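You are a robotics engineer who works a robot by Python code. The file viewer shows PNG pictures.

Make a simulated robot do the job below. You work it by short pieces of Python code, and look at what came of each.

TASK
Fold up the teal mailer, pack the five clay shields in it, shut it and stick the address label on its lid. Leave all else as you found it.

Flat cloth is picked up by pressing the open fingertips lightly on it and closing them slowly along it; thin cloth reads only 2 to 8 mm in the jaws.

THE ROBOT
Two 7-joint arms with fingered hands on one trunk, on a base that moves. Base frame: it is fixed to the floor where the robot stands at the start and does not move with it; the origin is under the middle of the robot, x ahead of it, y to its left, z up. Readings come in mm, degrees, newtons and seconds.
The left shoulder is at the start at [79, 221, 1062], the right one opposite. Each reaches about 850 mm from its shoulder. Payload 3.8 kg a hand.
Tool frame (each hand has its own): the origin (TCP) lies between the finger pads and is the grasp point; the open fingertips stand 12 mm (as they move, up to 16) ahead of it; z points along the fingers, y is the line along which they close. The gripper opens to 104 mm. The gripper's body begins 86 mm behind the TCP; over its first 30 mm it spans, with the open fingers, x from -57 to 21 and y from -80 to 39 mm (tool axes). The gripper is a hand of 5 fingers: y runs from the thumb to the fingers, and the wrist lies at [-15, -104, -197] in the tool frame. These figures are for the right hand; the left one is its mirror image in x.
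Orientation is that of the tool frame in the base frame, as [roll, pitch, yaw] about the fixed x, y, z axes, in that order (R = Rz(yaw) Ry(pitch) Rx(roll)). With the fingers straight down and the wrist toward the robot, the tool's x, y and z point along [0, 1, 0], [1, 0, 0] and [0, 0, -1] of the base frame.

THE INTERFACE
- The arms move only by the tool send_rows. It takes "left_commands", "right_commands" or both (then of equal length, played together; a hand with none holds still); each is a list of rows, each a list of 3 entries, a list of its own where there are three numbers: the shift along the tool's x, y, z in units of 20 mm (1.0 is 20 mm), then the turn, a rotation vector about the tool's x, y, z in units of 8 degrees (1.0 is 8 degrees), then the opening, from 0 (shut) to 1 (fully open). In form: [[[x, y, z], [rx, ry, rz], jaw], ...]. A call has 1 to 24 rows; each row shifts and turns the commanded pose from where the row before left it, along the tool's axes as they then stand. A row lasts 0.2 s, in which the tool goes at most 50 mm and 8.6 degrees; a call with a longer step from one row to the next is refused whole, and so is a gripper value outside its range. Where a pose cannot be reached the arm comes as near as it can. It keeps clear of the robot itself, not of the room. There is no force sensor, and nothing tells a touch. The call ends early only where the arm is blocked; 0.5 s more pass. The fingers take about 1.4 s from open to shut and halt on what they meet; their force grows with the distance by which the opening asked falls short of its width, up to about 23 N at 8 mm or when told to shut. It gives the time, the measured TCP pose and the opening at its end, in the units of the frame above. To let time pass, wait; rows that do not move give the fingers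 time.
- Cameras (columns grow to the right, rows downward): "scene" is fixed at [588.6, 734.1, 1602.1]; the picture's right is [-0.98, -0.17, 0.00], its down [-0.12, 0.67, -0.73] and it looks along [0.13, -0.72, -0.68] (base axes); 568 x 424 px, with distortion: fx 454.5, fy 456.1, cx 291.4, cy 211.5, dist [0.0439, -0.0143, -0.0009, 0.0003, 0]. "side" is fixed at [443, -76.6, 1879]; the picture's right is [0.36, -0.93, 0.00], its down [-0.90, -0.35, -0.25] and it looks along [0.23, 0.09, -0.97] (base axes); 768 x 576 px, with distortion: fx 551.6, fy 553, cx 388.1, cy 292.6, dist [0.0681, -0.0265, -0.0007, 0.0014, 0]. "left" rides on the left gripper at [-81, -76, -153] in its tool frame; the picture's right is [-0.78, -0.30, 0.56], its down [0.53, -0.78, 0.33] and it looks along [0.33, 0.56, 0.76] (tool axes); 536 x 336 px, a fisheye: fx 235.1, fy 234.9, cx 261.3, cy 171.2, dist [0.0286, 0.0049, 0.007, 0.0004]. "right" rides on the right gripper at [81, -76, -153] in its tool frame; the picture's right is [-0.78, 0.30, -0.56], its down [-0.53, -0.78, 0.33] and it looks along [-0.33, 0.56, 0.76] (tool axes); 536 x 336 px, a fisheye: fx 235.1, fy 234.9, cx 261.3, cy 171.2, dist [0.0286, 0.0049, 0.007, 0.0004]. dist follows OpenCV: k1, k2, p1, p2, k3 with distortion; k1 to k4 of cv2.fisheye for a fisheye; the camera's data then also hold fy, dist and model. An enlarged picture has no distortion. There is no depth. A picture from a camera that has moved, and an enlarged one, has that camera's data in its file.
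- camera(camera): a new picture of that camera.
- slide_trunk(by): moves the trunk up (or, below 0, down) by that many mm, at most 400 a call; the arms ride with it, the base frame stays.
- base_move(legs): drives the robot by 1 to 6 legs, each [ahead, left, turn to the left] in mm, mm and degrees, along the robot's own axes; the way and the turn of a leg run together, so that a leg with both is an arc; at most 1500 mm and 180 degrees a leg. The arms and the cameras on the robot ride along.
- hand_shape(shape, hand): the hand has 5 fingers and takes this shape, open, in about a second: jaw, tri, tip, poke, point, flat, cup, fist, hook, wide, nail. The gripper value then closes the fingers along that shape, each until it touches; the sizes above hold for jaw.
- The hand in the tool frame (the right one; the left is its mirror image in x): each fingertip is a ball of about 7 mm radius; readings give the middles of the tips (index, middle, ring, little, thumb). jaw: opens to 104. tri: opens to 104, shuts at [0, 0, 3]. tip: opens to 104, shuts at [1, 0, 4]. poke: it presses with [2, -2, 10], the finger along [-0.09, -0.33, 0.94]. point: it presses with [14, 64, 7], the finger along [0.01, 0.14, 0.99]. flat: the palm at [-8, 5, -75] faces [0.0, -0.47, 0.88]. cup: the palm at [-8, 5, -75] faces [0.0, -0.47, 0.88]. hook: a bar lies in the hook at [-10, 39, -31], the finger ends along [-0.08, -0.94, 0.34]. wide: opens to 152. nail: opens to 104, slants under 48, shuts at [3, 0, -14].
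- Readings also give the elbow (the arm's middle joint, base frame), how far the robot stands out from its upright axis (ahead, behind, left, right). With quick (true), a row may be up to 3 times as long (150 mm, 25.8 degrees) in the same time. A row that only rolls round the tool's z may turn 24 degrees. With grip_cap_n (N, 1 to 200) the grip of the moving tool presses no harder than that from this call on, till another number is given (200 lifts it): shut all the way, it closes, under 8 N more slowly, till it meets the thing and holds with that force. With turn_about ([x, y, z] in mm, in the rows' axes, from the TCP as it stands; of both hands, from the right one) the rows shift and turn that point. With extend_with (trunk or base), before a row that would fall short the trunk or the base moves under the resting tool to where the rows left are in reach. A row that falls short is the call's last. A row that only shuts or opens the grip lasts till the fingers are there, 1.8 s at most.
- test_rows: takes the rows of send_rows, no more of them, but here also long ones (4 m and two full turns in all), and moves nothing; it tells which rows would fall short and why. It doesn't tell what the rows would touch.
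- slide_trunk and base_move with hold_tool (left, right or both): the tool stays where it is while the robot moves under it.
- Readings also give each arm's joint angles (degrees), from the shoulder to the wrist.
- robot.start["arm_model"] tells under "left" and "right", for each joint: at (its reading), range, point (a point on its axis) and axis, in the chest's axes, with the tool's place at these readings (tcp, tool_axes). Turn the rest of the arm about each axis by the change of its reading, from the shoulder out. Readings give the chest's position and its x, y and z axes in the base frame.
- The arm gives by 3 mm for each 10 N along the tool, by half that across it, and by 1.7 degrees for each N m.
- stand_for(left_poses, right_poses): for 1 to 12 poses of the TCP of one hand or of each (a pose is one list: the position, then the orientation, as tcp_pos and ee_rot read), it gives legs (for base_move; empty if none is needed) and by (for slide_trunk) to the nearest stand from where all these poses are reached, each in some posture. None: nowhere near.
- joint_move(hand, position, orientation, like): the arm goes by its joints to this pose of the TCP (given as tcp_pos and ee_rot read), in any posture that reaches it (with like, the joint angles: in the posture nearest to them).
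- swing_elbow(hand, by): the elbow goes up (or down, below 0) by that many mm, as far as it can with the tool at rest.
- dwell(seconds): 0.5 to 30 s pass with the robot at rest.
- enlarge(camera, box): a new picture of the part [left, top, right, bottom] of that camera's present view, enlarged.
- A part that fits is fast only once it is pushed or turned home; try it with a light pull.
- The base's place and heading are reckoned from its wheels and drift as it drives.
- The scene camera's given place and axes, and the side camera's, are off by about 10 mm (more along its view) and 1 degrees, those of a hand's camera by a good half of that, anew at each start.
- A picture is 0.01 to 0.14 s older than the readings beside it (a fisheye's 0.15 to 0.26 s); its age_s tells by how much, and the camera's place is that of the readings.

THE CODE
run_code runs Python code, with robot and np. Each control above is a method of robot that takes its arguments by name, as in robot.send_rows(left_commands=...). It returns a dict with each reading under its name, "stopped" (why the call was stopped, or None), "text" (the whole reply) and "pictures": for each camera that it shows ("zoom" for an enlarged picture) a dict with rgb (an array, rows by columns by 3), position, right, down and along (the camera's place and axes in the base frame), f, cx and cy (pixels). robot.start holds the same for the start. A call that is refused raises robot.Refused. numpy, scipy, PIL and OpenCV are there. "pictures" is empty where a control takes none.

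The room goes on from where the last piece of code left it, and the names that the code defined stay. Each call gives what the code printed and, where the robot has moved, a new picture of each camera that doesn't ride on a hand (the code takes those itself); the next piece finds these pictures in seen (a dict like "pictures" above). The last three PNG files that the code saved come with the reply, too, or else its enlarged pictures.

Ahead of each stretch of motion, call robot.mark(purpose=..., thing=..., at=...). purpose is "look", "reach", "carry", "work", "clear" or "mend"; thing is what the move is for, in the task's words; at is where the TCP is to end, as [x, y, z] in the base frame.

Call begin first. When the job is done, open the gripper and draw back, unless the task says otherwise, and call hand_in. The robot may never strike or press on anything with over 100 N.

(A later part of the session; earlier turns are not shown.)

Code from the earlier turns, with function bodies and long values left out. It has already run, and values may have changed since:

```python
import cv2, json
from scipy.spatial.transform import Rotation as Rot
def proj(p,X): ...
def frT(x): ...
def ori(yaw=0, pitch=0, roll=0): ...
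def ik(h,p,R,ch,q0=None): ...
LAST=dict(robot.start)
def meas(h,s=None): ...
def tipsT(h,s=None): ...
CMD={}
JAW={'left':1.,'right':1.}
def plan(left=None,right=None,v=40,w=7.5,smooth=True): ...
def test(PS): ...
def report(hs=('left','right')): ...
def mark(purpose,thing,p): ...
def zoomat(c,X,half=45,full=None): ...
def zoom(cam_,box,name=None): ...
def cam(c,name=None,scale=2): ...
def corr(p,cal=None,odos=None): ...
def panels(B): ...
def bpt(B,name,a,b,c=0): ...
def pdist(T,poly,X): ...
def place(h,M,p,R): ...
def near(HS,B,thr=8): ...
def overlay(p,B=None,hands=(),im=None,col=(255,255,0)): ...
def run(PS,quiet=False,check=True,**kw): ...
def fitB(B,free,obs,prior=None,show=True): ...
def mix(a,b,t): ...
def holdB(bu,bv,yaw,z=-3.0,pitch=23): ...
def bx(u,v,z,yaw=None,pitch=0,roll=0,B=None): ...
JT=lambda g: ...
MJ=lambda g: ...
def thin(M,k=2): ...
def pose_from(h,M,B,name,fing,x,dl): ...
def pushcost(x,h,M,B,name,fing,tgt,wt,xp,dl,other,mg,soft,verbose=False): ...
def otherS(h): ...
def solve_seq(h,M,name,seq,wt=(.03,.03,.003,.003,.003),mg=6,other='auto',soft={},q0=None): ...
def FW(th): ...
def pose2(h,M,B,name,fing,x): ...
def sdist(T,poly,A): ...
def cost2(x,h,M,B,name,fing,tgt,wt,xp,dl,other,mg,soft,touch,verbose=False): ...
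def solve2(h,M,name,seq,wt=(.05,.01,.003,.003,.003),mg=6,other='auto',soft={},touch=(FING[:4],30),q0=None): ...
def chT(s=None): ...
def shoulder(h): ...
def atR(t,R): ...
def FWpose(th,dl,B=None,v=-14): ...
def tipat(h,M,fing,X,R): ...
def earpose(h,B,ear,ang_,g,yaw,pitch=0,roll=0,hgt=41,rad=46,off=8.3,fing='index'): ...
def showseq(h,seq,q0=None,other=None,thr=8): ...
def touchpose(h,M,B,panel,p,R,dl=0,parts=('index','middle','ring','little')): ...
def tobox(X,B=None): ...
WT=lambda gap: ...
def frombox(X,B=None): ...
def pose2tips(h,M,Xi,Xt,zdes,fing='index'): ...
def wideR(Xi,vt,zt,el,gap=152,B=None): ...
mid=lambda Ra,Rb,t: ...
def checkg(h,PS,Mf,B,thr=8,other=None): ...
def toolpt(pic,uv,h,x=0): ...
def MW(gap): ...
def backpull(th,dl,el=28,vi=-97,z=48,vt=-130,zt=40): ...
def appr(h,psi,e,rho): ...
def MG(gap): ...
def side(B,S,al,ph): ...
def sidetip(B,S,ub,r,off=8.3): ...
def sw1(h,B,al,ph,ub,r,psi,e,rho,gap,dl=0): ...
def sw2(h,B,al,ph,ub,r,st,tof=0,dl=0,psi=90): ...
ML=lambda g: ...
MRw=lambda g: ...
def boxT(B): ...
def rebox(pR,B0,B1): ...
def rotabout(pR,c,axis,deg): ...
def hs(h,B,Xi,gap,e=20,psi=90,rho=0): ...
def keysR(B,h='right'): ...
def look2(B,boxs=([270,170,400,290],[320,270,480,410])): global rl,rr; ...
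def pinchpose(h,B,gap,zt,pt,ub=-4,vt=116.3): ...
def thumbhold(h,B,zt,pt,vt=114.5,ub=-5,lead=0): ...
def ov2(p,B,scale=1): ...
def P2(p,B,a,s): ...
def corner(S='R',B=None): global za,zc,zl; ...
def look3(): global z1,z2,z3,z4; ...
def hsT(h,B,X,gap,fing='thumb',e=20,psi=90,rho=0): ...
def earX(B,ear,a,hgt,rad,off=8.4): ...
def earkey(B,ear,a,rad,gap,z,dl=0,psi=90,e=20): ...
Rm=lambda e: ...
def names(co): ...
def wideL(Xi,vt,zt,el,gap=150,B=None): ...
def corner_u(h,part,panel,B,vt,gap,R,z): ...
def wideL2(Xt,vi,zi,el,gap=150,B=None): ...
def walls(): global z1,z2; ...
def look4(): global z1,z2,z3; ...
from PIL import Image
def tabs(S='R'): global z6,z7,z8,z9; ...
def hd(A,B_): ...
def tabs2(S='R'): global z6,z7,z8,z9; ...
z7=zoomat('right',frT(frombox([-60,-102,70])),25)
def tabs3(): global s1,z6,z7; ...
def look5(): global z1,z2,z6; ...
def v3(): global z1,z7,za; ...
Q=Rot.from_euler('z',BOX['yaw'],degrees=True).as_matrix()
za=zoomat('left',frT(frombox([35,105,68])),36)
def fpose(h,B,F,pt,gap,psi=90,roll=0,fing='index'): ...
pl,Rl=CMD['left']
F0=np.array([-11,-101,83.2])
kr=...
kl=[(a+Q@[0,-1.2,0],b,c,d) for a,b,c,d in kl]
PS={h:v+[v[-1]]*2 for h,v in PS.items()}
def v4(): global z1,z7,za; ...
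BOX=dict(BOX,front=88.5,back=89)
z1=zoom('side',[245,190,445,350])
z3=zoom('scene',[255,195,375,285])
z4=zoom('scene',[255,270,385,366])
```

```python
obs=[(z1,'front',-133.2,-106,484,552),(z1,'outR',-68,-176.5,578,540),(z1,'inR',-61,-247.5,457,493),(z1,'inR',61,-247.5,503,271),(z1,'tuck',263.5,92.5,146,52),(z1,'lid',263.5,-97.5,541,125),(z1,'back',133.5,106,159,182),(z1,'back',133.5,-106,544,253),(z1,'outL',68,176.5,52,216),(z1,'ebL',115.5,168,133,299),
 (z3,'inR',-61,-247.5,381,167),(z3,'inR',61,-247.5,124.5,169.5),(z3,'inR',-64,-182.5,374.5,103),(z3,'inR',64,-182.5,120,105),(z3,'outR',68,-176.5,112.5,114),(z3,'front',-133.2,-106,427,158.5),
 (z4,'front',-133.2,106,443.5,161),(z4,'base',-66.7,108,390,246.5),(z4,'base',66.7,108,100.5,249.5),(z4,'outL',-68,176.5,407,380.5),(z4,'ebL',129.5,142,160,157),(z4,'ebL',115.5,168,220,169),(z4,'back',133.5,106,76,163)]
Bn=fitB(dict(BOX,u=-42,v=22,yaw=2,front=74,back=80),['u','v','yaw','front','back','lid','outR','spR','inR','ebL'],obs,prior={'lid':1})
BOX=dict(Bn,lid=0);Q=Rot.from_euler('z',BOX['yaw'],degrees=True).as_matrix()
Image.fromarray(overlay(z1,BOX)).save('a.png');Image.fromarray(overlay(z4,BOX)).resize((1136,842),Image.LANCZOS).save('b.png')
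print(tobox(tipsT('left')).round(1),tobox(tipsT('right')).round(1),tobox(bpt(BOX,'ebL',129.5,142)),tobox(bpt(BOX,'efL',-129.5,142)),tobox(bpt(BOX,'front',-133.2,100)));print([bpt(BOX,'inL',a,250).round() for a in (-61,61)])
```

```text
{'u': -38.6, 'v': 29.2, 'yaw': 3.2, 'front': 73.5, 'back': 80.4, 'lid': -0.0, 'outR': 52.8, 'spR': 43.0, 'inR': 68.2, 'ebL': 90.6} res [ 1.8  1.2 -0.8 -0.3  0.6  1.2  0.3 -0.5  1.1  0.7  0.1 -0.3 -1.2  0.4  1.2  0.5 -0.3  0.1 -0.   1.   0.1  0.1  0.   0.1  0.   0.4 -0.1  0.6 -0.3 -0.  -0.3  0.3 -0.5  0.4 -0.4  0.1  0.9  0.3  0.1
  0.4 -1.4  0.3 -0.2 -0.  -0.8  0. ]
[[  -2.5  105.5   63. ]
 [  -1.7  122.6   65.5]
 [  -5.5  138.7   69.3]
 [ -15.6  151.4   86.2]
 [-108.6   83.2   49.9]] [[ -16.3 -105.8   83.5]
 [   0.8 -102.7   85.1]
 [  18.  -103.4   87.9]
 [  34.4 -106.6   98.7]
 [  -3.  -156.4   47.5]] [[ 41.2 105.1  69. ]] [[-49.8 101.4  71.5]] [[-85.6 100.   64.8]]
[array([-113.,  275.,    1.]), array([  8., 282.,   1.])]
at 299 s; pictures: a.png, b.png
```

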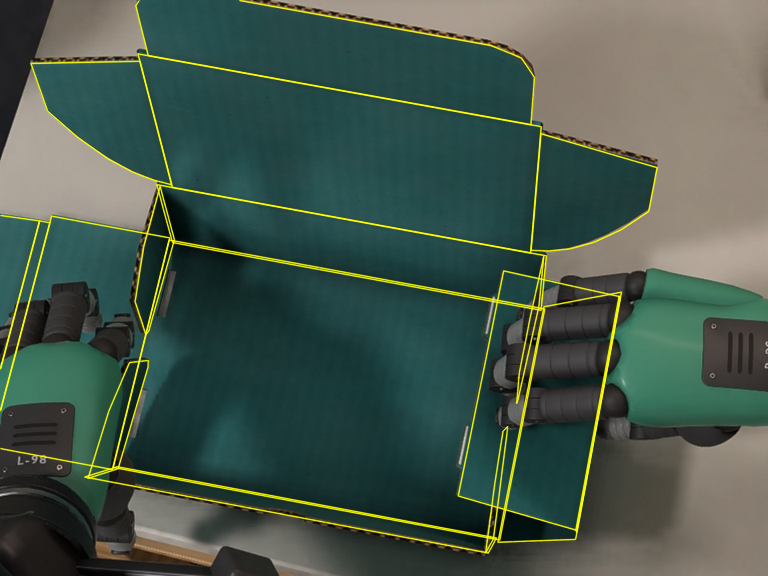

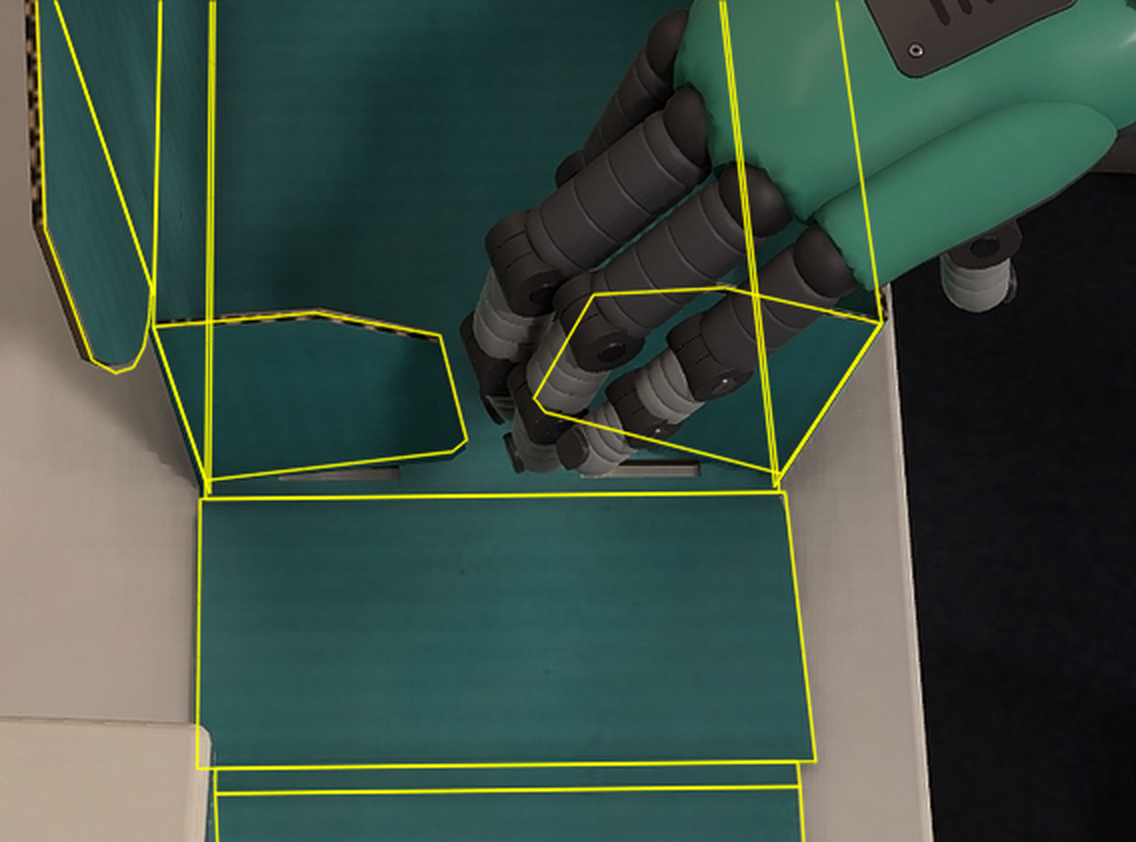

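```python
Xi=np.array([47.5,105.2,75.7])
for ut in (-99,-101,-103,-105):
    Xt=np.array([ut,96,50.]);gL=np.linalg.norm(Xi-Xt)-15.0;ML_=MG(gL);pe,Re=pose2tips('left',ML_,frombox(Xi),frombox(Xt),[0,0,-1]);n=near(place('left',ML_,pe,Re),BOX,9);print(ut,round(gL),n)
    if n.get('thumb/front',9)>2.5: break
pl,Rl=CMD['left'];p,R=CMD['right']
kl=[(pl+Q@[3,0,16],mid(Rl,Re,.2),105/152,16),(pe+Q@[-14,-2,12],mid(Rl,Re,.8),(gL-6)/152,18),(pe+[0,0,4],Re,gL/152,10)]
k2=fpose('right',BOX,[-11,-106,84.5],36,46)
kr=[(*k2,46/152,10)]
PS=plan(left=kl,right=kr);checkg('left',PS,MRw,BOX,6);checkg('right',PS,MRw,BOX,6);test(PS);showseq('right',[(*k2,MG(46),BOX)])
```

```text
-99 134 {'thumb/front': -6.1, 'index/ebL': -1.0, 'thumb/efL': 0.7}
-101 136 {'thumb/front': -5.0, 'index/ebL': -1.0, 'thumb/efL': 1.3}
-103 138 {'thumb/front': -4.2, 'index/ebL': -1.0, 'thumb/efL': 1.8}
-105 140 {'thumb/front': -3.1, 'index/ebL': -1.0, 'thumb/efL': 2.4}
left 5 rows {'thumb/front': (-0.5, 4), 'index/ebL': (3.0, 4), 'thumb/efL': (4.5, 4)}
right 5 rows {'thumb/outR': (0.4, 4), 'thumb/spR': (0.5, 4), 'middle/inR': (0.6, 0), 'index/inR': (1.3, 0), 'ring/inR': (4.1, 0), 'thumb/inR': (5.5, 4)}
left 5 rows: every row is in reach
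left fingertips at the last pose, as now bent (base frame): [[666.0, 219.0, 863.0], [666.0, 237.0, 865.0], [661.0, 253.0, 869.0], [652.0, 265.0, 886.0], [560.0, 194.0, 848.0]]
right 5 rows: every row is in reach
right fingertips at the last pose, as now bent (base frame): [[665.0, 8.0, 884.0], [682.0, 11.0, 884.0], [699.0, 13.0, 888.0], [715.0, 10.0, 899.0], [681.0, -43.0, 850.0]]
[ -36. -103.   70.] [  81.    9.   -8.    3.   79.  -98. -119.] e [86. 14.] d 600 oth None {'thumb/outR': 0.4, 'thumb/spR': 0.5, 'middle/inR': 1.8, 'index/inR': 2.0, 'thumb/inR': 5.5, 'ring/inR': 5.9}
at 299 s; pictures: scene, side
```

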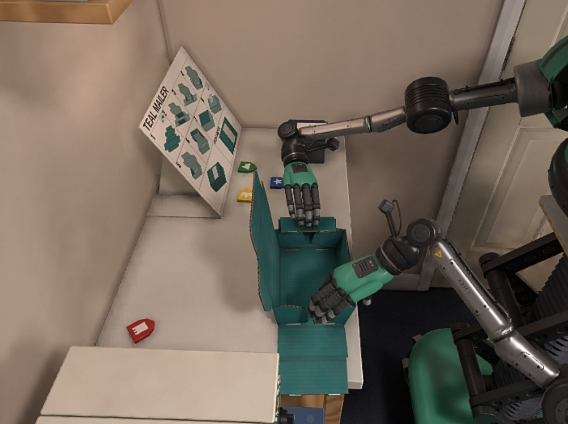

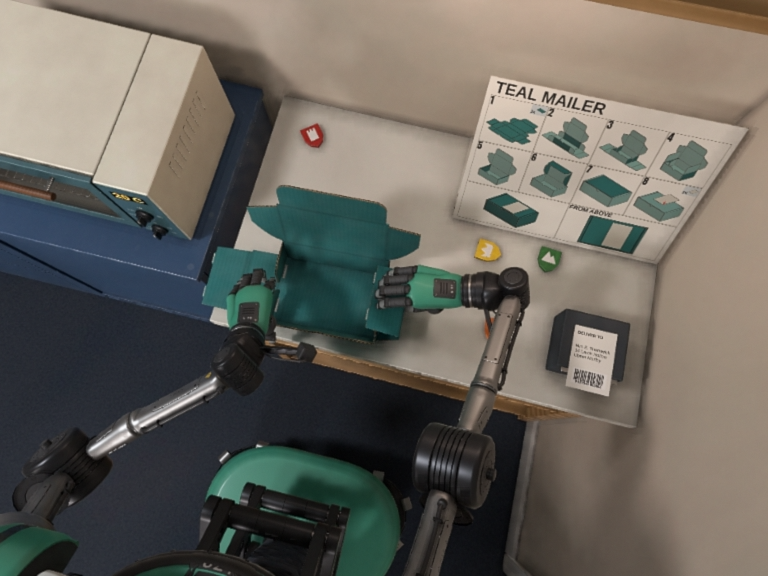

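```python
Xi=tobox(bpt(BOX,'ebL',129.9,134.5))[0]+[0,0,7.3];Xt=tobox(bpt(BOX,'efL',-129.9,134.5))[0]+[0,0,7.6];print(Xi,Xt)
gL=np.linalg.norm(Xi-Xt)-15.1;ML_=MG(gL);pe,Re=pose2tips('left',ML_,frombox(Xi),frombox(Xt),[0,0,-1]);print(gL,near(place('left',ML_,pe,Re),BOX,12))
kl=[(pl+Q@[1,0,16],mid(Rl,Re,.3),98/152,16),(pe+Q@[-36,-5,16],mid(Rl,Re,.8),94/152,20),(pe+Q@[-12,-1,13],Re,gL/152,22),(pe+[0,0,4.5],Re,gL/152,12)]
k2=fpose('right',BOX,[-20,-103,84.5],36,49,psi=82)
kr=[(*k2,49/152,10)]
PS=plan(left=kl,right=kr);checkg('left',PS,MRw,BOX,8);checkg('right',PS,MRw,BOX,6);test(PS);showseq('right',[(*k2,MG(49),BOX)],q0=[60,19,-32,50,77,-96,-85])
```

```text
[ 48.7 105.2  75.5] [-57.1 102.2  77.4]
90.68203603540604 {'thumb/efL': -1.1, 'index/ebL': -1.1, 'middle/ebL': 9.9}
left 6 rows {'thumb/efL': (3.3, 5), 'index/ebL': (3.4, 5)}
right 6 rows {'middle/inR': (0.5, 0), 'index/inR': (1.2, 0), 'thumb/outR': (1.3, 5), 'thumb/spR': (1.6, 5), 'ring/inR': (4.1, 0)}
left 6 rows: every row is in reach
left fingertips at the last pose, as now bent (base frame): [[688.0, 225.0, 879.0], [689.0, 243.0, 880.0], [685.0, 260.0, 884.0], [679.0, 272.0, 902.0], [581.0, 202.0, 883.0]]
right 6 rows: every row is in reach
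right fingertips at the last pose, as now bent (base frame): [[656.0, 8.0, 882.0], [673.0, 8.0, 883.0], [690.0, 8.0, 887.0], [705.0, 3.0, 898.0], [665.0, -45.0, 849.0]]
[ -49. -103.   69.] [ 41.  25. -19.  62. 104. -82. -86.] e 0 d 563 oth None {'index/inR': 1.2, 'thumb/outR': 1.3, 'thumb/spR': 1.6, 'middle/inR': 1.6, 'ring/inR': 6.4, 'thumb/inR': 6.5}
at 299 s; pictures: scene, side
```

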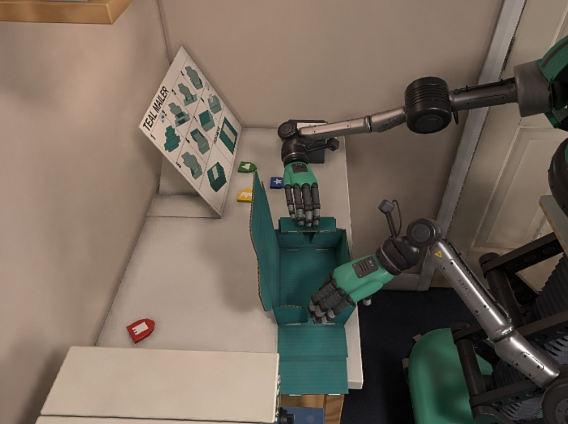

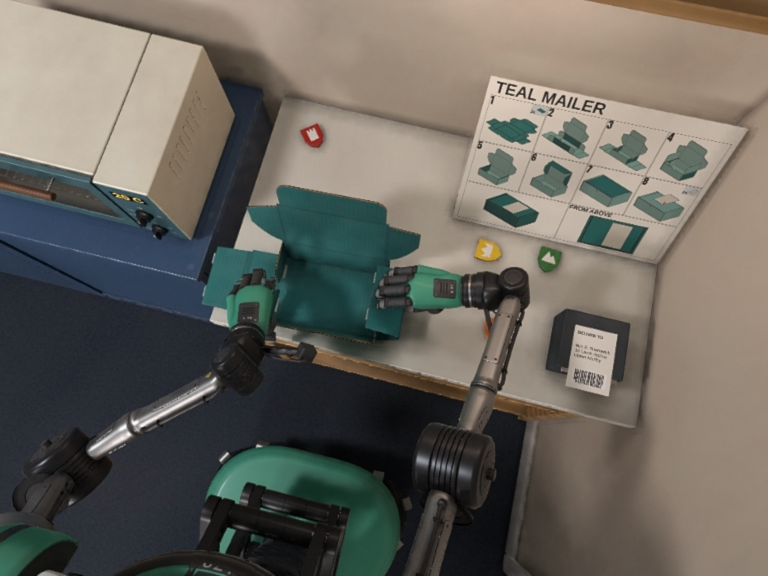

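```python
kr=[(p+[0,-1.5,3],R,JAW['right'],4),(k2[0]+[0,-1.5,2],k2[1],50/152,10)]
PS=plan(left=kl,right=kr);checkg('right',PS,MRw,BOX,6)
mark('mend','left ears of the mailer',kl[-1][0]);run(PS)
def v5():
    global za,zt_,z1,z4
    print(tobox(tipsT('left')).round(1)[[0,4]],tobox(tipsT('right')).round(1)[[0,4]])
    za=zoomat('left',frT(frombox([45,105,68])),28);zt_=zoomat('left',frT(frombox([-52,103,70])),34);z1=zoom('side',[245,190,445,350])
    for z,n,k in ((za,'a.png',0),(zt_,'b.png',4)):
        im=overlay(z,BOX);X=tipsT('left')[k]
        uv=proj(corr(z),frT(np.array([X,X-[0,0,7.4],X-[0,0,12]])))
        for u,v in uv: cv2.circle(im,(int(round(u)),int(round(v))),3,(255,0,0),-1)
        Image.fromarray(im).resize((750,750),Image.LANCZOS).save(n)
    Image.fromarray(overlay(z1,BOX)).save('c.png')
v5()
```

```text
right 6 rows {'thumb/outR': (1.3, 1), 'thumb/spR': (1.5, 1), 'middle/inR': (2.1, 0), 'index/inR': (3.0, 0), 'ring/inR': (5.6, 0)}
left tcp [-47.6 136.7  84.9] err [0.9 1.1 1.1] rot err [ 0.1  0.2 -0.2] gap 93.5 q [ 38.  20. -35. 103.  10. -90.  44.] elbow [-391.  330.  161.]
   tips [[4.3, 138.3, 78.9], [2.2, 154.4, 80.9], [1.5, 170.1, 84.9], [-1.7, 186.4, 101.8], [-97.8, 129.8, 80.9]]
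right tcp [ -50.2 -104.1   71.1] err [-1.   0.3  0.1] rot err [-2.8 -0.6  0.1] gap 49.7 q [ 40.  22. -14.  65.  96. -85. -83.] elbow [-383. -297.  176.]
   tips [[-54.2, -74.8, 85.8], [-37.1, -75.6, 85.7], [-20.4, -79.9, 88.9], [-6.7, -84.8, 101.7], [-53.1, -129.6, 50.9]]
[[ 48.9 106.6  78.9]
 [-53.6 103.8  80.9]] [[ -21.3 -102.9   85.8]
 [ -23.2 -157.7   50.9]]
at 300 s; pictures: scene, side, a.png, b.png, c.png
```

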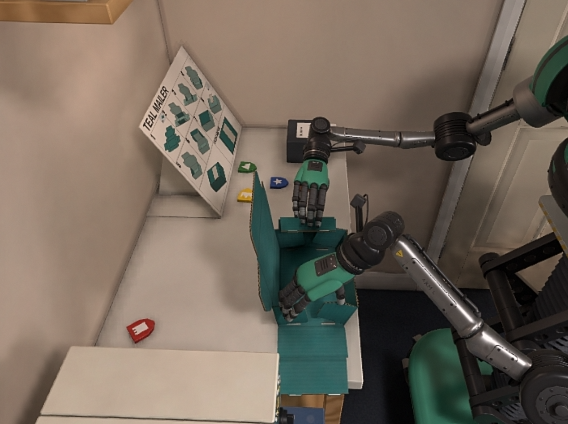

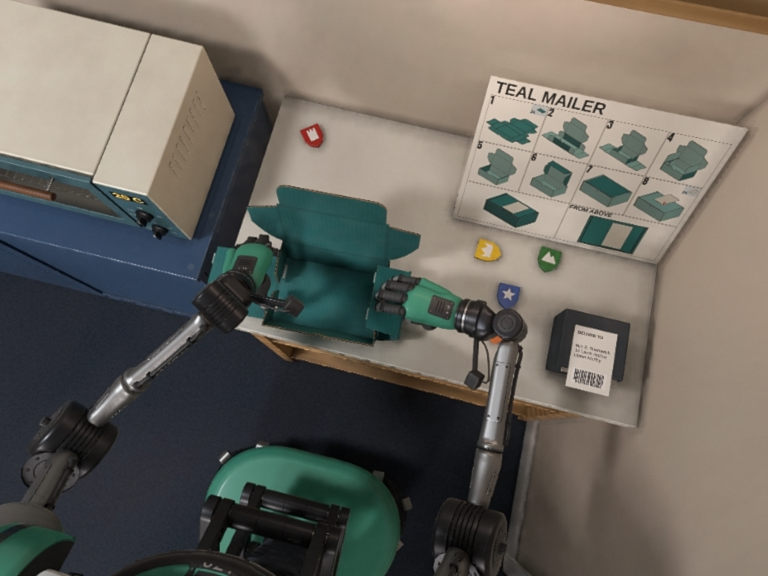

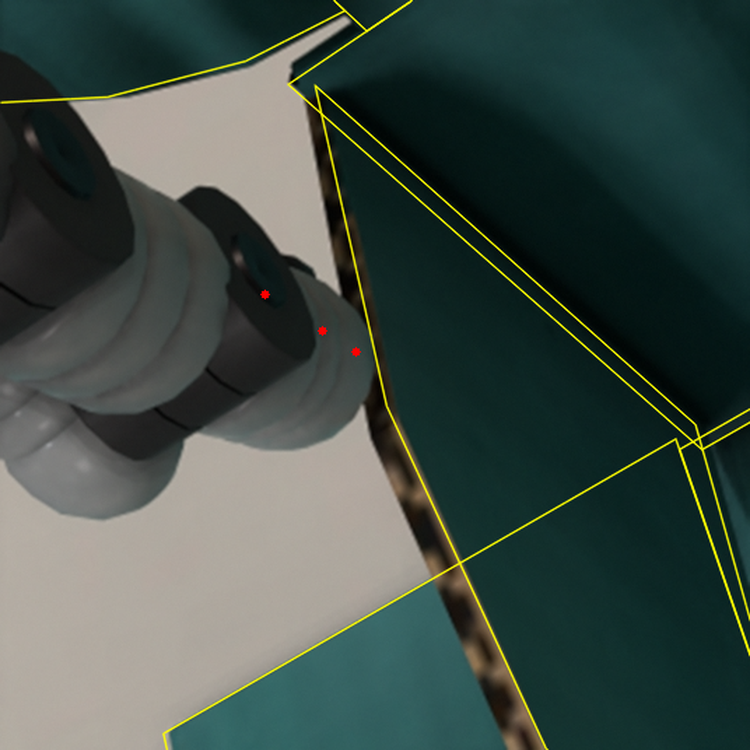

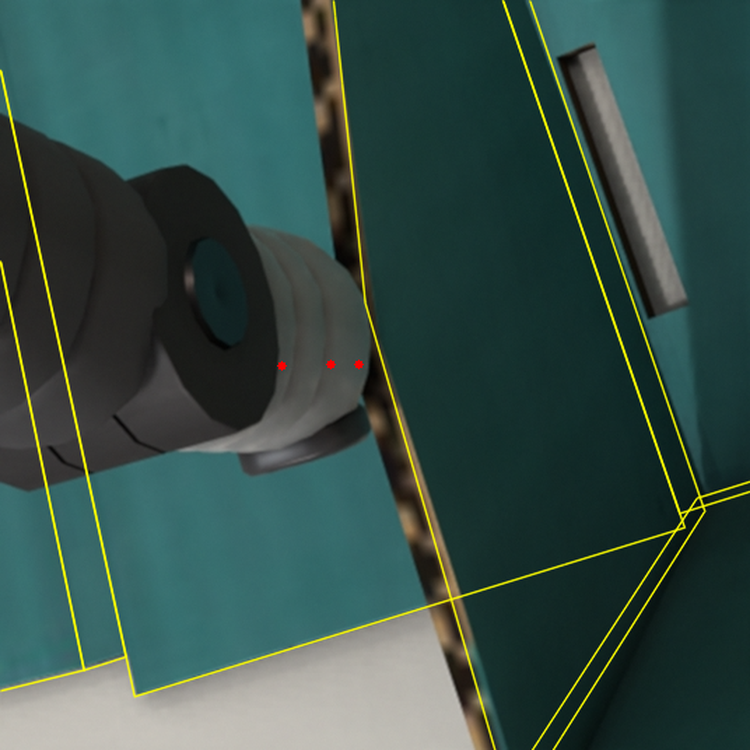

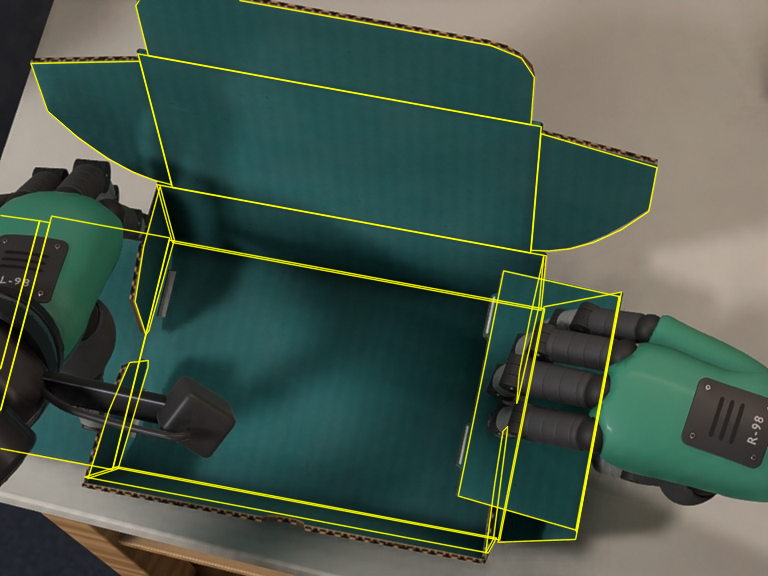

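```python
pm,Rm_=meas('right');CMD['right']=(pm+[0.5,0,0.5],Rm_)
pl,Rl=CMD['left'];g0=JAW['left']*152
rows=[(pl+Q@[0,-0.6,-4],Rl,g0/152),(pl+Q@[0,-0.6,-8.5],Rl,g0/152),(pl+Q@[0,-0.6,-9],Rl,g0/152)]
N=11
for i in range(1,N+1):
    t=i/N;a=rotabout((pl+Q@[5.5*t,-0.6,-9-5.0*t],Rl),pl,Q[:,1],-1.6*t)
    rows.append((a[0],a[1],(g0-3+(63-g0+3)*t)/152))
HL_=place('left',MRw(rows[-1][2]),*rows[-1][:2]);print(tobox(HL_['index'][-1,:3]),tobox(HL_['thumb'][-1,:3]))
mark('work','left ears of the mailer',rows[-1][0])
run({'left':rows+[rows[-1]]})
BOX=dict(BOX,front=88.5,back=89);v5()
```

```text
[[ 40.9 103.4  67.1]] [[-37.4 102.8  66.6]]
left tcp [-38.3 133.4  77.8] err [ 4.3 -1.9  7.9] rot err [-0.3 -0.1 -0.1] gap 67.1 q [ 37.  20. -36. 102.   8. -87.  44.] elbow [-391.  326.  160.]
   tips [[4.5, 133.2, 74.5], [-1.5, 149.9, 74.2], [-3.7, 165.3, 78.8], [-3.2, 181.5, 90.3], [-79.0, 126.6, 74.2]]
[[ 48.8 101.5  74.5]
 [-34.9  99.5  74.2]] [[ -21.7 -103.1   85.8]
 [ -23.7 -157.9   50.9]]
at 304 s; pictures: scene, side, a.png, b.png, c.png
```

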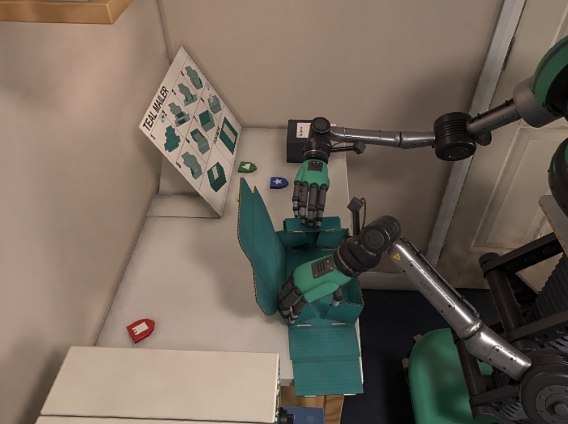

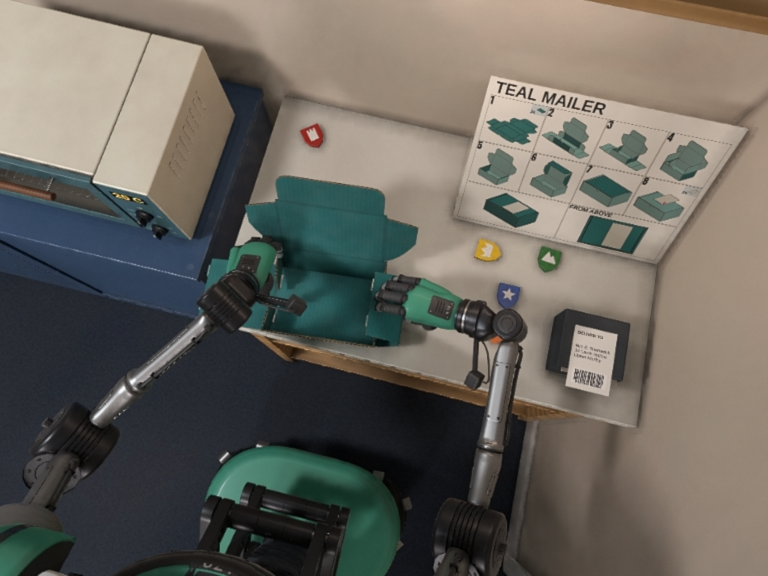

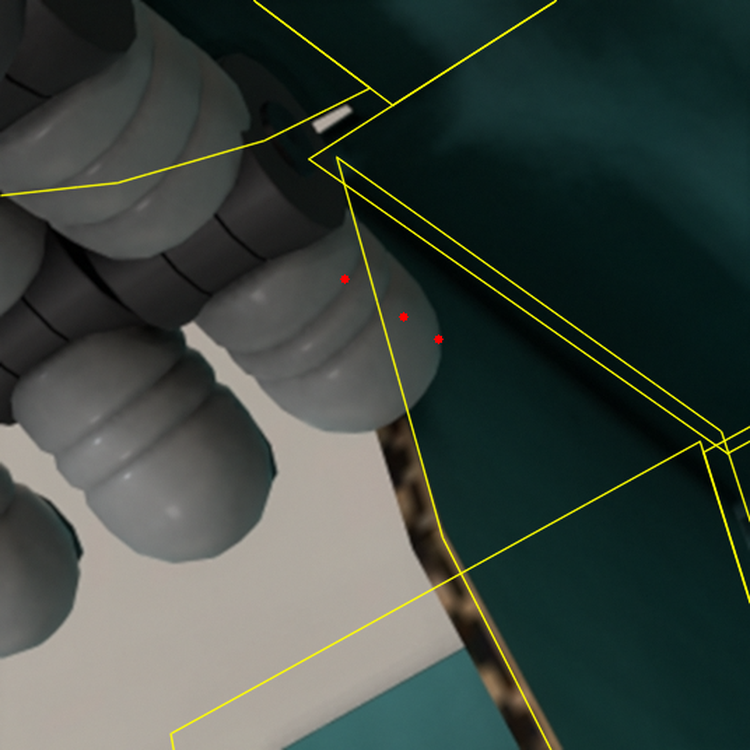

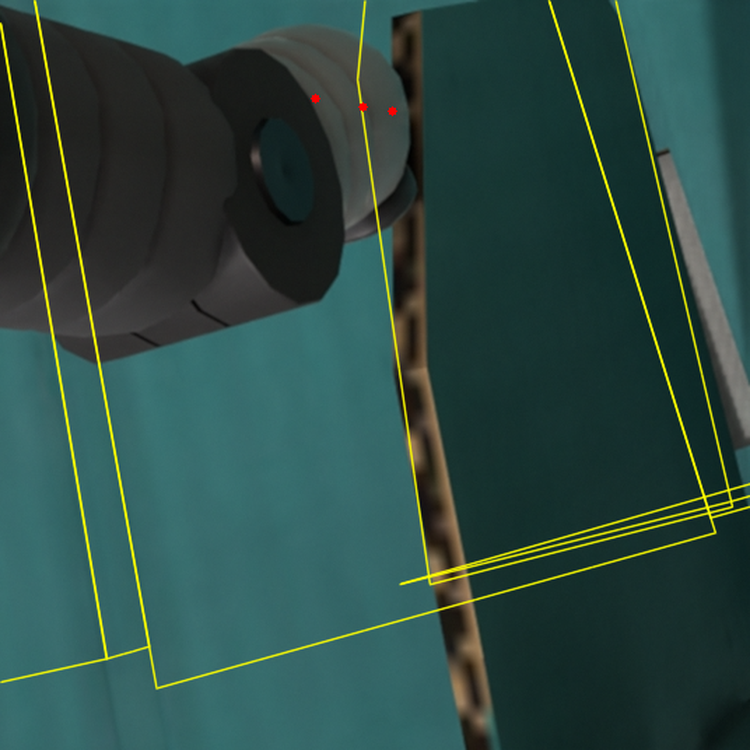

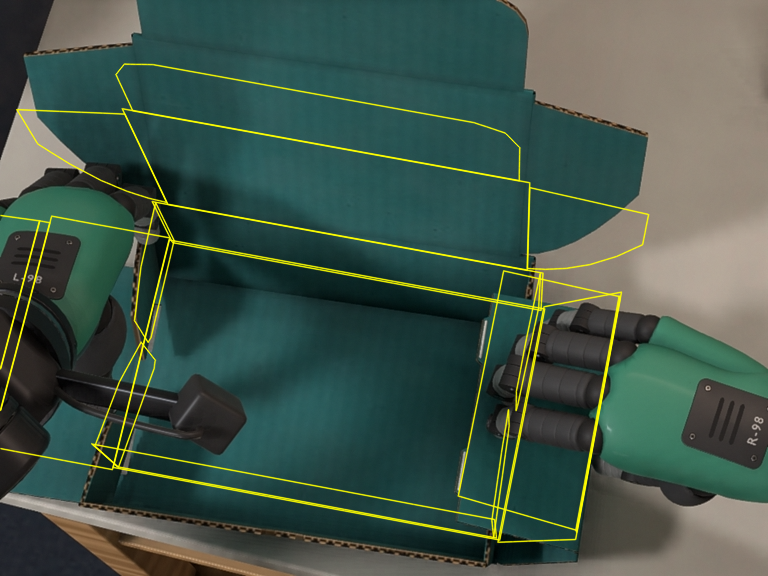

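```python
print(LAST['left_fingertips'])
z1=zoom('side',[245,200,445,360]);z3=zoom('scene',[255,195,375,285]);z4=zoom('scene',[245,260,375,356]);zr=zoomat('right',frT(frombox([0,105,60])),55)
Image.fromarray(z4['rgb']).resize((1136,842),Image.LANCZOS).save('a.png');Image.fromarray(zr['rgb']).resize((900,900),Image.LANCZOS).save('b.png');Image.fromarray(z3['rgb']).resize((1136,842),Image.LANCZOS).save('c.png')
```

```text
[[-6.0, 42.3, 4.4], [11.3, 38.6, 4.5], [26.8, 38.7, -0.2], [42.7, 41.7, -11.8], [-1.1, -41.3, 2.6]]
at 304 s; pictures: a.png, b.png, c.png
```

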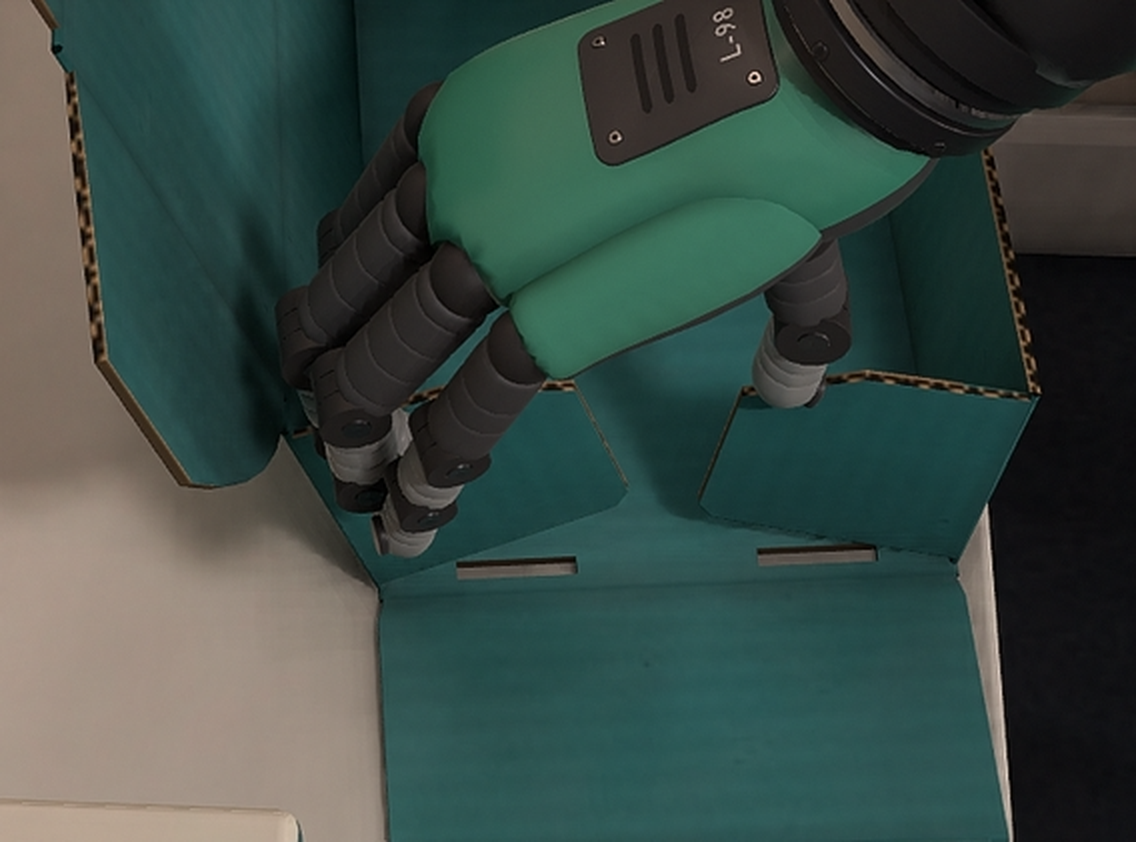

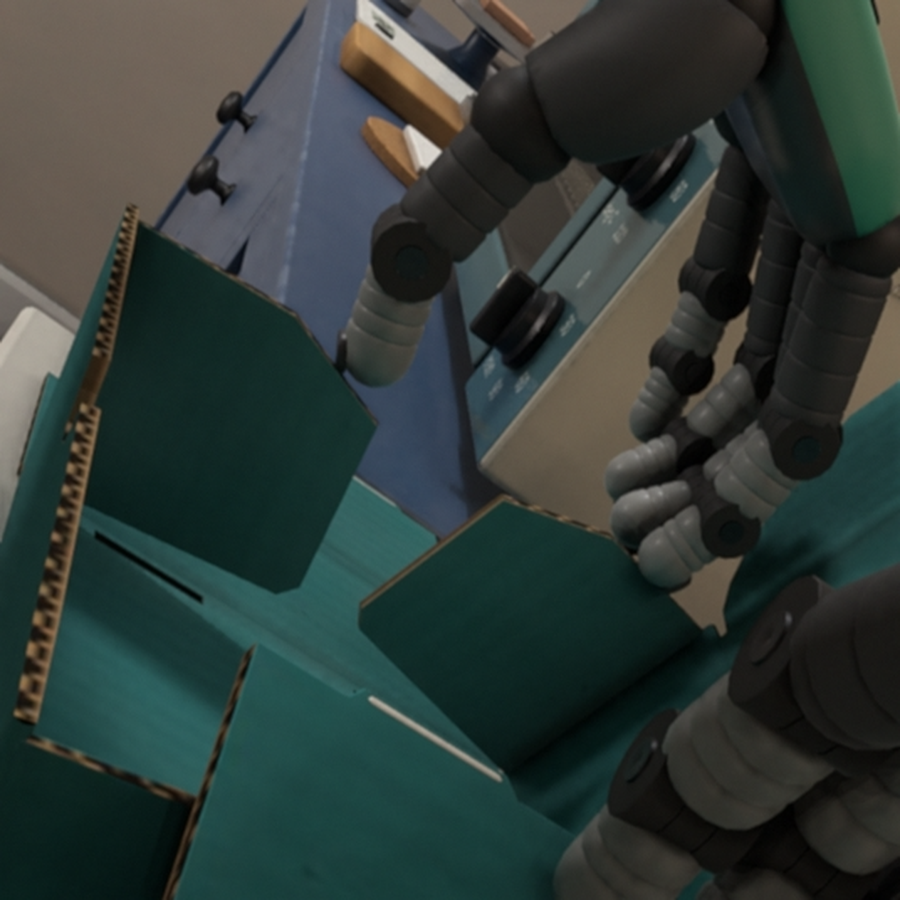

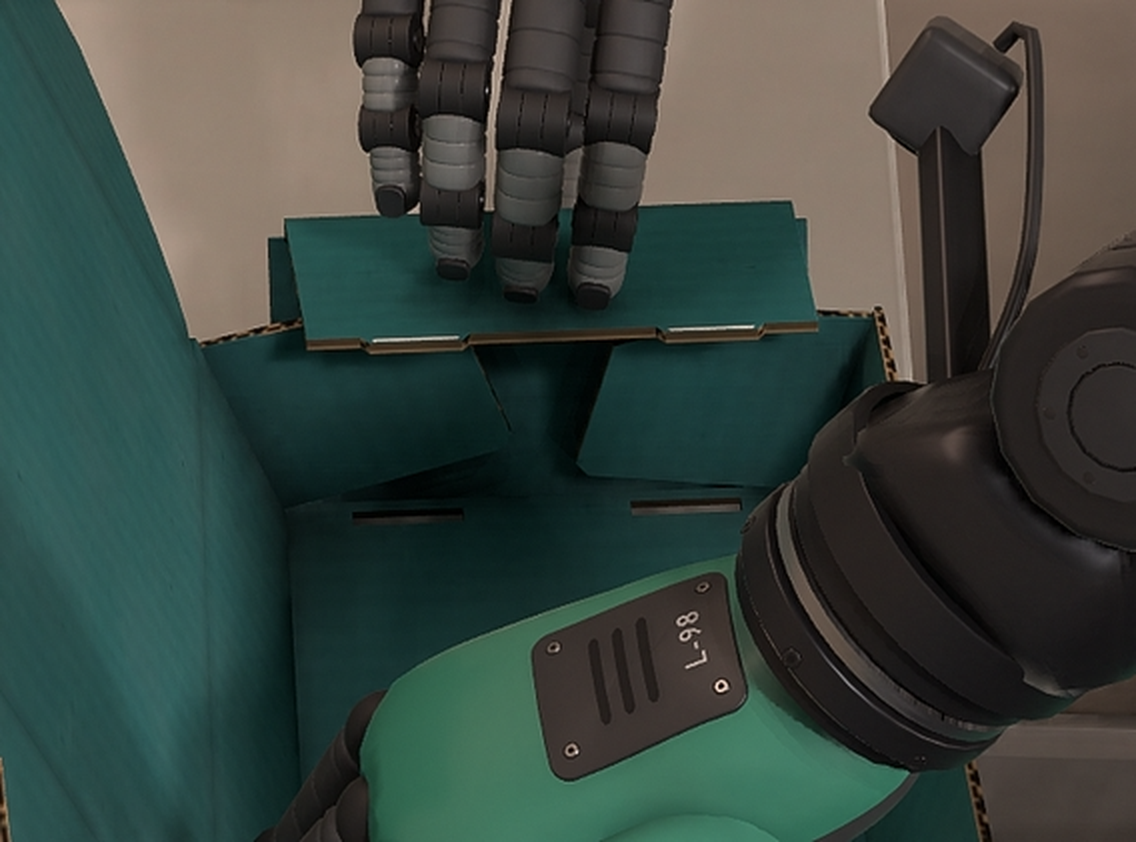

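```python
obs=[(z4,'front',-133.2,106,517.5,197),(z4,'base',-66.7,108,478.5,288),(z4,'base',66.7,108,190.5,300),(z4,'back',133.5,106,142,218),(z4,'efL',-129.5,142,433,188),
 (z3,'inR',-61,-247.5,408.5,162),(z3,'inR',61,-247.5,153,171),(z3,'inR',-64,-182.5,396,101),(z3,'inR',64,-182.5,142.5,110),(z3,'outR',68,-176.5,134.5,120),(z3,'front',-133.2,-106,439,154.5),(z3,'back',133.5,-106,99,172),(z3,'base',66.7,-108,143.5,254)]
Bn=fitB(dict(BOX,u=-54,v=29,yaw=5,front=75,back=68),['u','v','yaw','front','back','outR','spR','inR','efL'],obs)
BOX=dict(Bn,lid=0);Q=Rot.from_euler('z',BOX['yaw'],degrees=True).as_matrix()
Image.fromarray(overlay(z1,BOX)).save('a.png')
print(robot.start['arm_model']['right'] if False else [j['range'] for j in robot.start['arm_model']['right']['joints']] if 'joints' in robot.start['arm_model']['right'] else robot.start['arm_model']['right'].keys())
for pt in (5,-5,-12,-20):
  R=ori(BOX['yaw'],pt);M=MG(1);p=frombox([-66.7,45,17])
  HS=place('right',M,p,R);A=np.vstack([HS[k] for k in ('thumb','palm')]);A=A[A[:,2]>32]
  out=[]
  for fr in (70,75,80,85,90):
    T_,poly=panels(dict(BOX,front=fr))['front'];out.append(round(float((pdist(T_,poly,A[:,:3])-A[:,3]).min()),1))
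  qq,e,pts,m_=ik('right',p,R,chT(),[30,15,-40,105,-10,-90,50]);print(pt,out,np.round(qq),np.round(e,1),round(m_),{k:round(float(v[-1,2]),1) for k,v in HS.items() if k in('index','middle','ring','thumb')})
```

```text
{'u': -55.8, 'v': 29.9, 'yaw': 5.3, 'front': 79.9, 'back': 71.6, 'outR': 48.3, 'spR': 42.0, 'inR': 72.8, 'efL': 99.1} res [-0.5  1.4 -0.5 -0.1  0.5  0.1  0.5  0.2  0.6  0.   0.1 -0.   0.3  0.  -0.1  0.   0.2 -0.   0.3 -0.6 -0.2  0.1 -0.8 -0.9 -0.7 -0.1]
dict_keys(['at', 'range', 'point', 'axis', 'slides', 'tcp', 'tool_axes'])
5 [3.8, 8.5, 13.6, 16.7, 19.7] [ 34.  12. -57. 103.  -3. -82.  55.] [0. 0.] 33 {'index': 13.7, 'middle': 13.7, 'ring': 17.7, 'thumb': 13.3}
-5 [-4.4, 1.0, 6.4, 11.1, 16.1] [ 48.  15. -66.  97.  17. -85.  60.] [0. 0.] 30 {'index': 12.4, 'middle': 12.4, 'ring': 16.3, 'thumb': 14.8}
-12 [-10.3, -4.8, 0.7, 6.2, 10.8] [ 58.  16. -73.  92.  32. -84.  64.] [0. 0.] 31 {'index': 11.5, 'middle': 11.5, 'ring': 15.2, 'thumb': 15.8}
-20 [-11.1, -10.3, -6.0, -0.3, 5.1] [ 67.  15. -79.  85.  47. -82.  64.] [0. 0.] 33 {'index': 10.7, 'middle': 10.7, 'ring': 14.1, 'thumb': 17.1}
at 304 s; pictures: a.png
```

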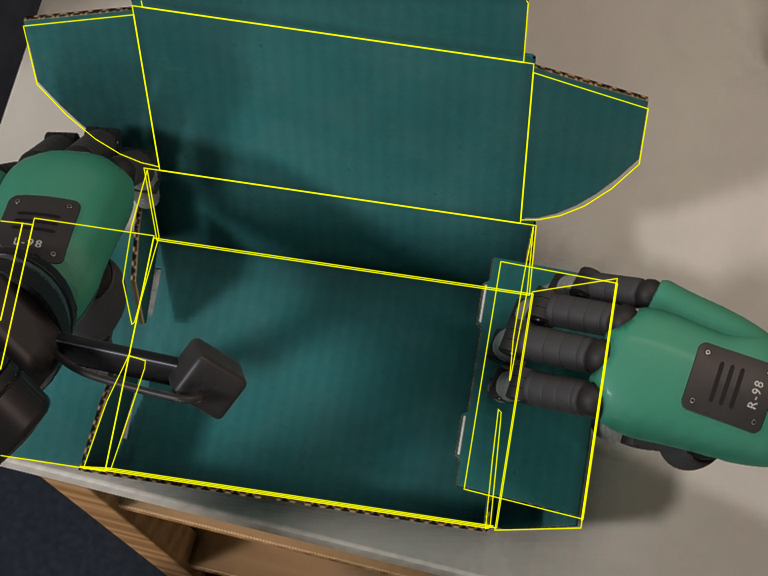

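```python
import inspect
p1=cam('scene','a.png',2);p2=zoom('side',[215,150,475,385],'b.png');p3=zoom('scene',[220,150,420,300],'c.png')
report()
```

```text
left tcp [-38.3 133.4  77.8] err [ 4.3 -1.9  7.9] rot err [-0.3 -0.1 -0.1] gap 67.1 q [ 37.  20. -36. 102.   8. -87.  44.] elbow [-391.  326.  160.]
   tips [[4.5, 133.2, 74.5], [-1.5, 149.9, 74.2], [-3.7, 165.3, 78.8], [-3.2, 181.5, 90.3], [-79.0, 126.6, 74.2]]
right tcp [ -50.7 -104.3   71.1] err [-0.9 -0.2 -0.5] rot err [ 0.  -0.  -0.1] gap 50.3 q [ 40.  22. -14.  65.  96. -85. -84.] elbow [-383. -297.  176.]
   tips [[-54.6, -75.0, 85.8], [-37.5, -75.8, 85.7], [-20.8, -80.2, 88.9], [-7.1, -85.2, 101.7], [-53.5, -129.8, 50.9]]
at 304 s; pictures: a.png, b.png, c.png
```

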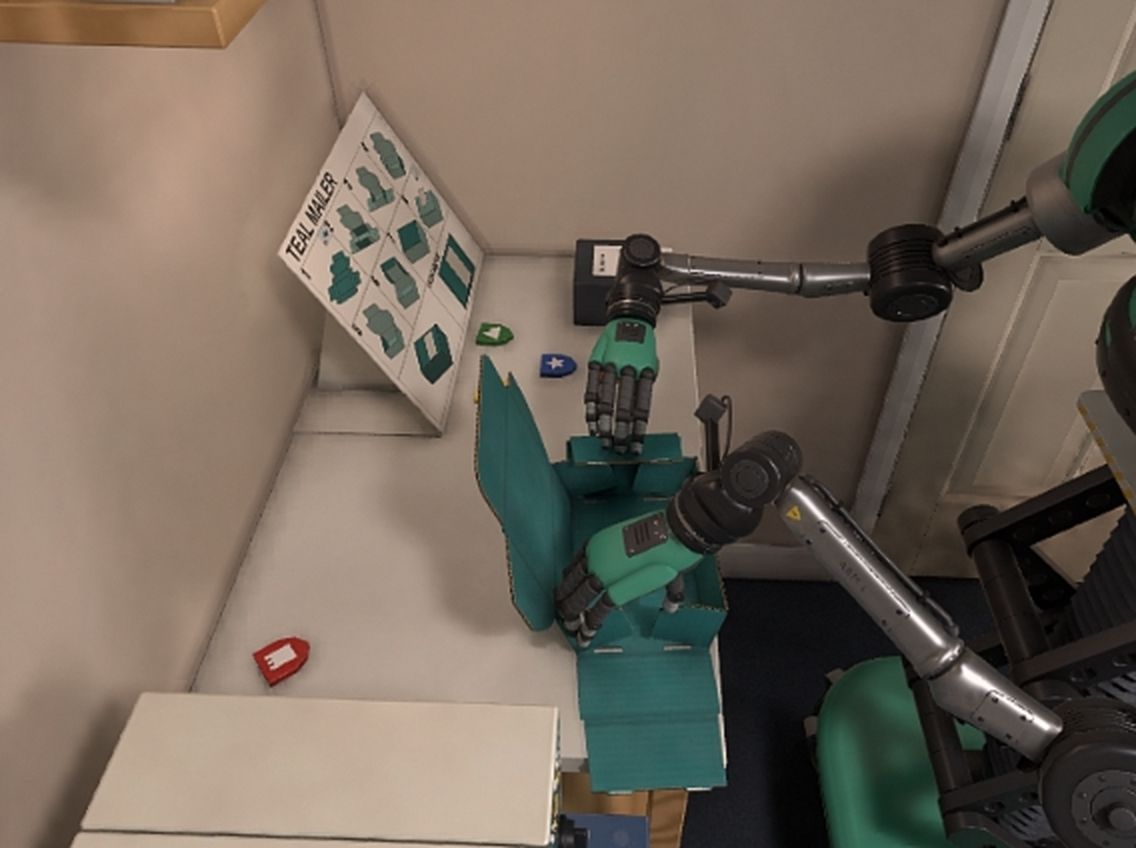

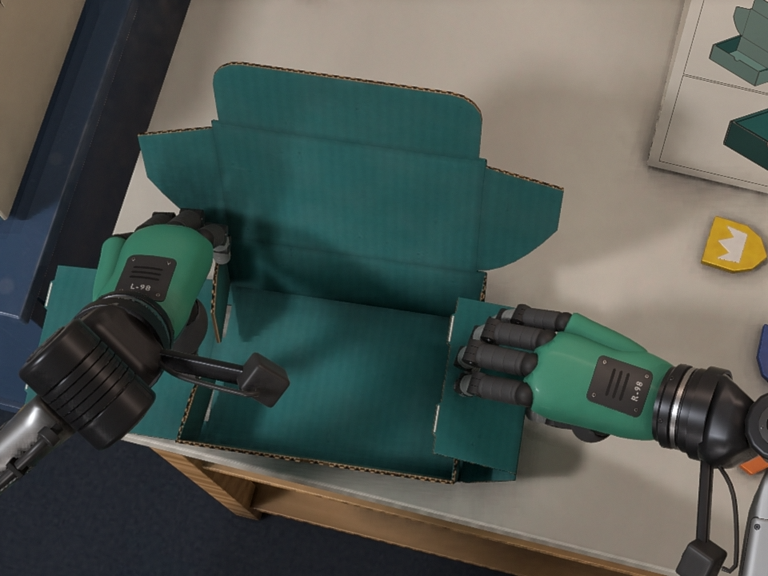

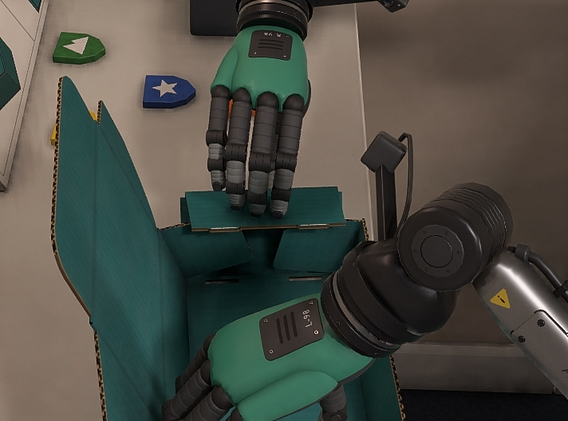

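```python
z1=zoom('side',[235,190,445,360]);Image.fromarray(overlay(z1,BOX)).save('a.png')
z2=zoom('scene',[225,170,385,330]);Image.fromarray(overlay(z2,BOX)).resize((900,900),Image.LANCZOS).save('b.png')
z3=cam('right');Image.fromarray(overlay(z3,BOX)).resize((1072,672),Image.LANCZOS).save('c.png')
print(z2['rgb'].shape, z1['rgb'].shape)
```

```text
(421, 568, 3) (576, 768, 3)
at 304 s; pictures: a.png, b.png, c.png
```

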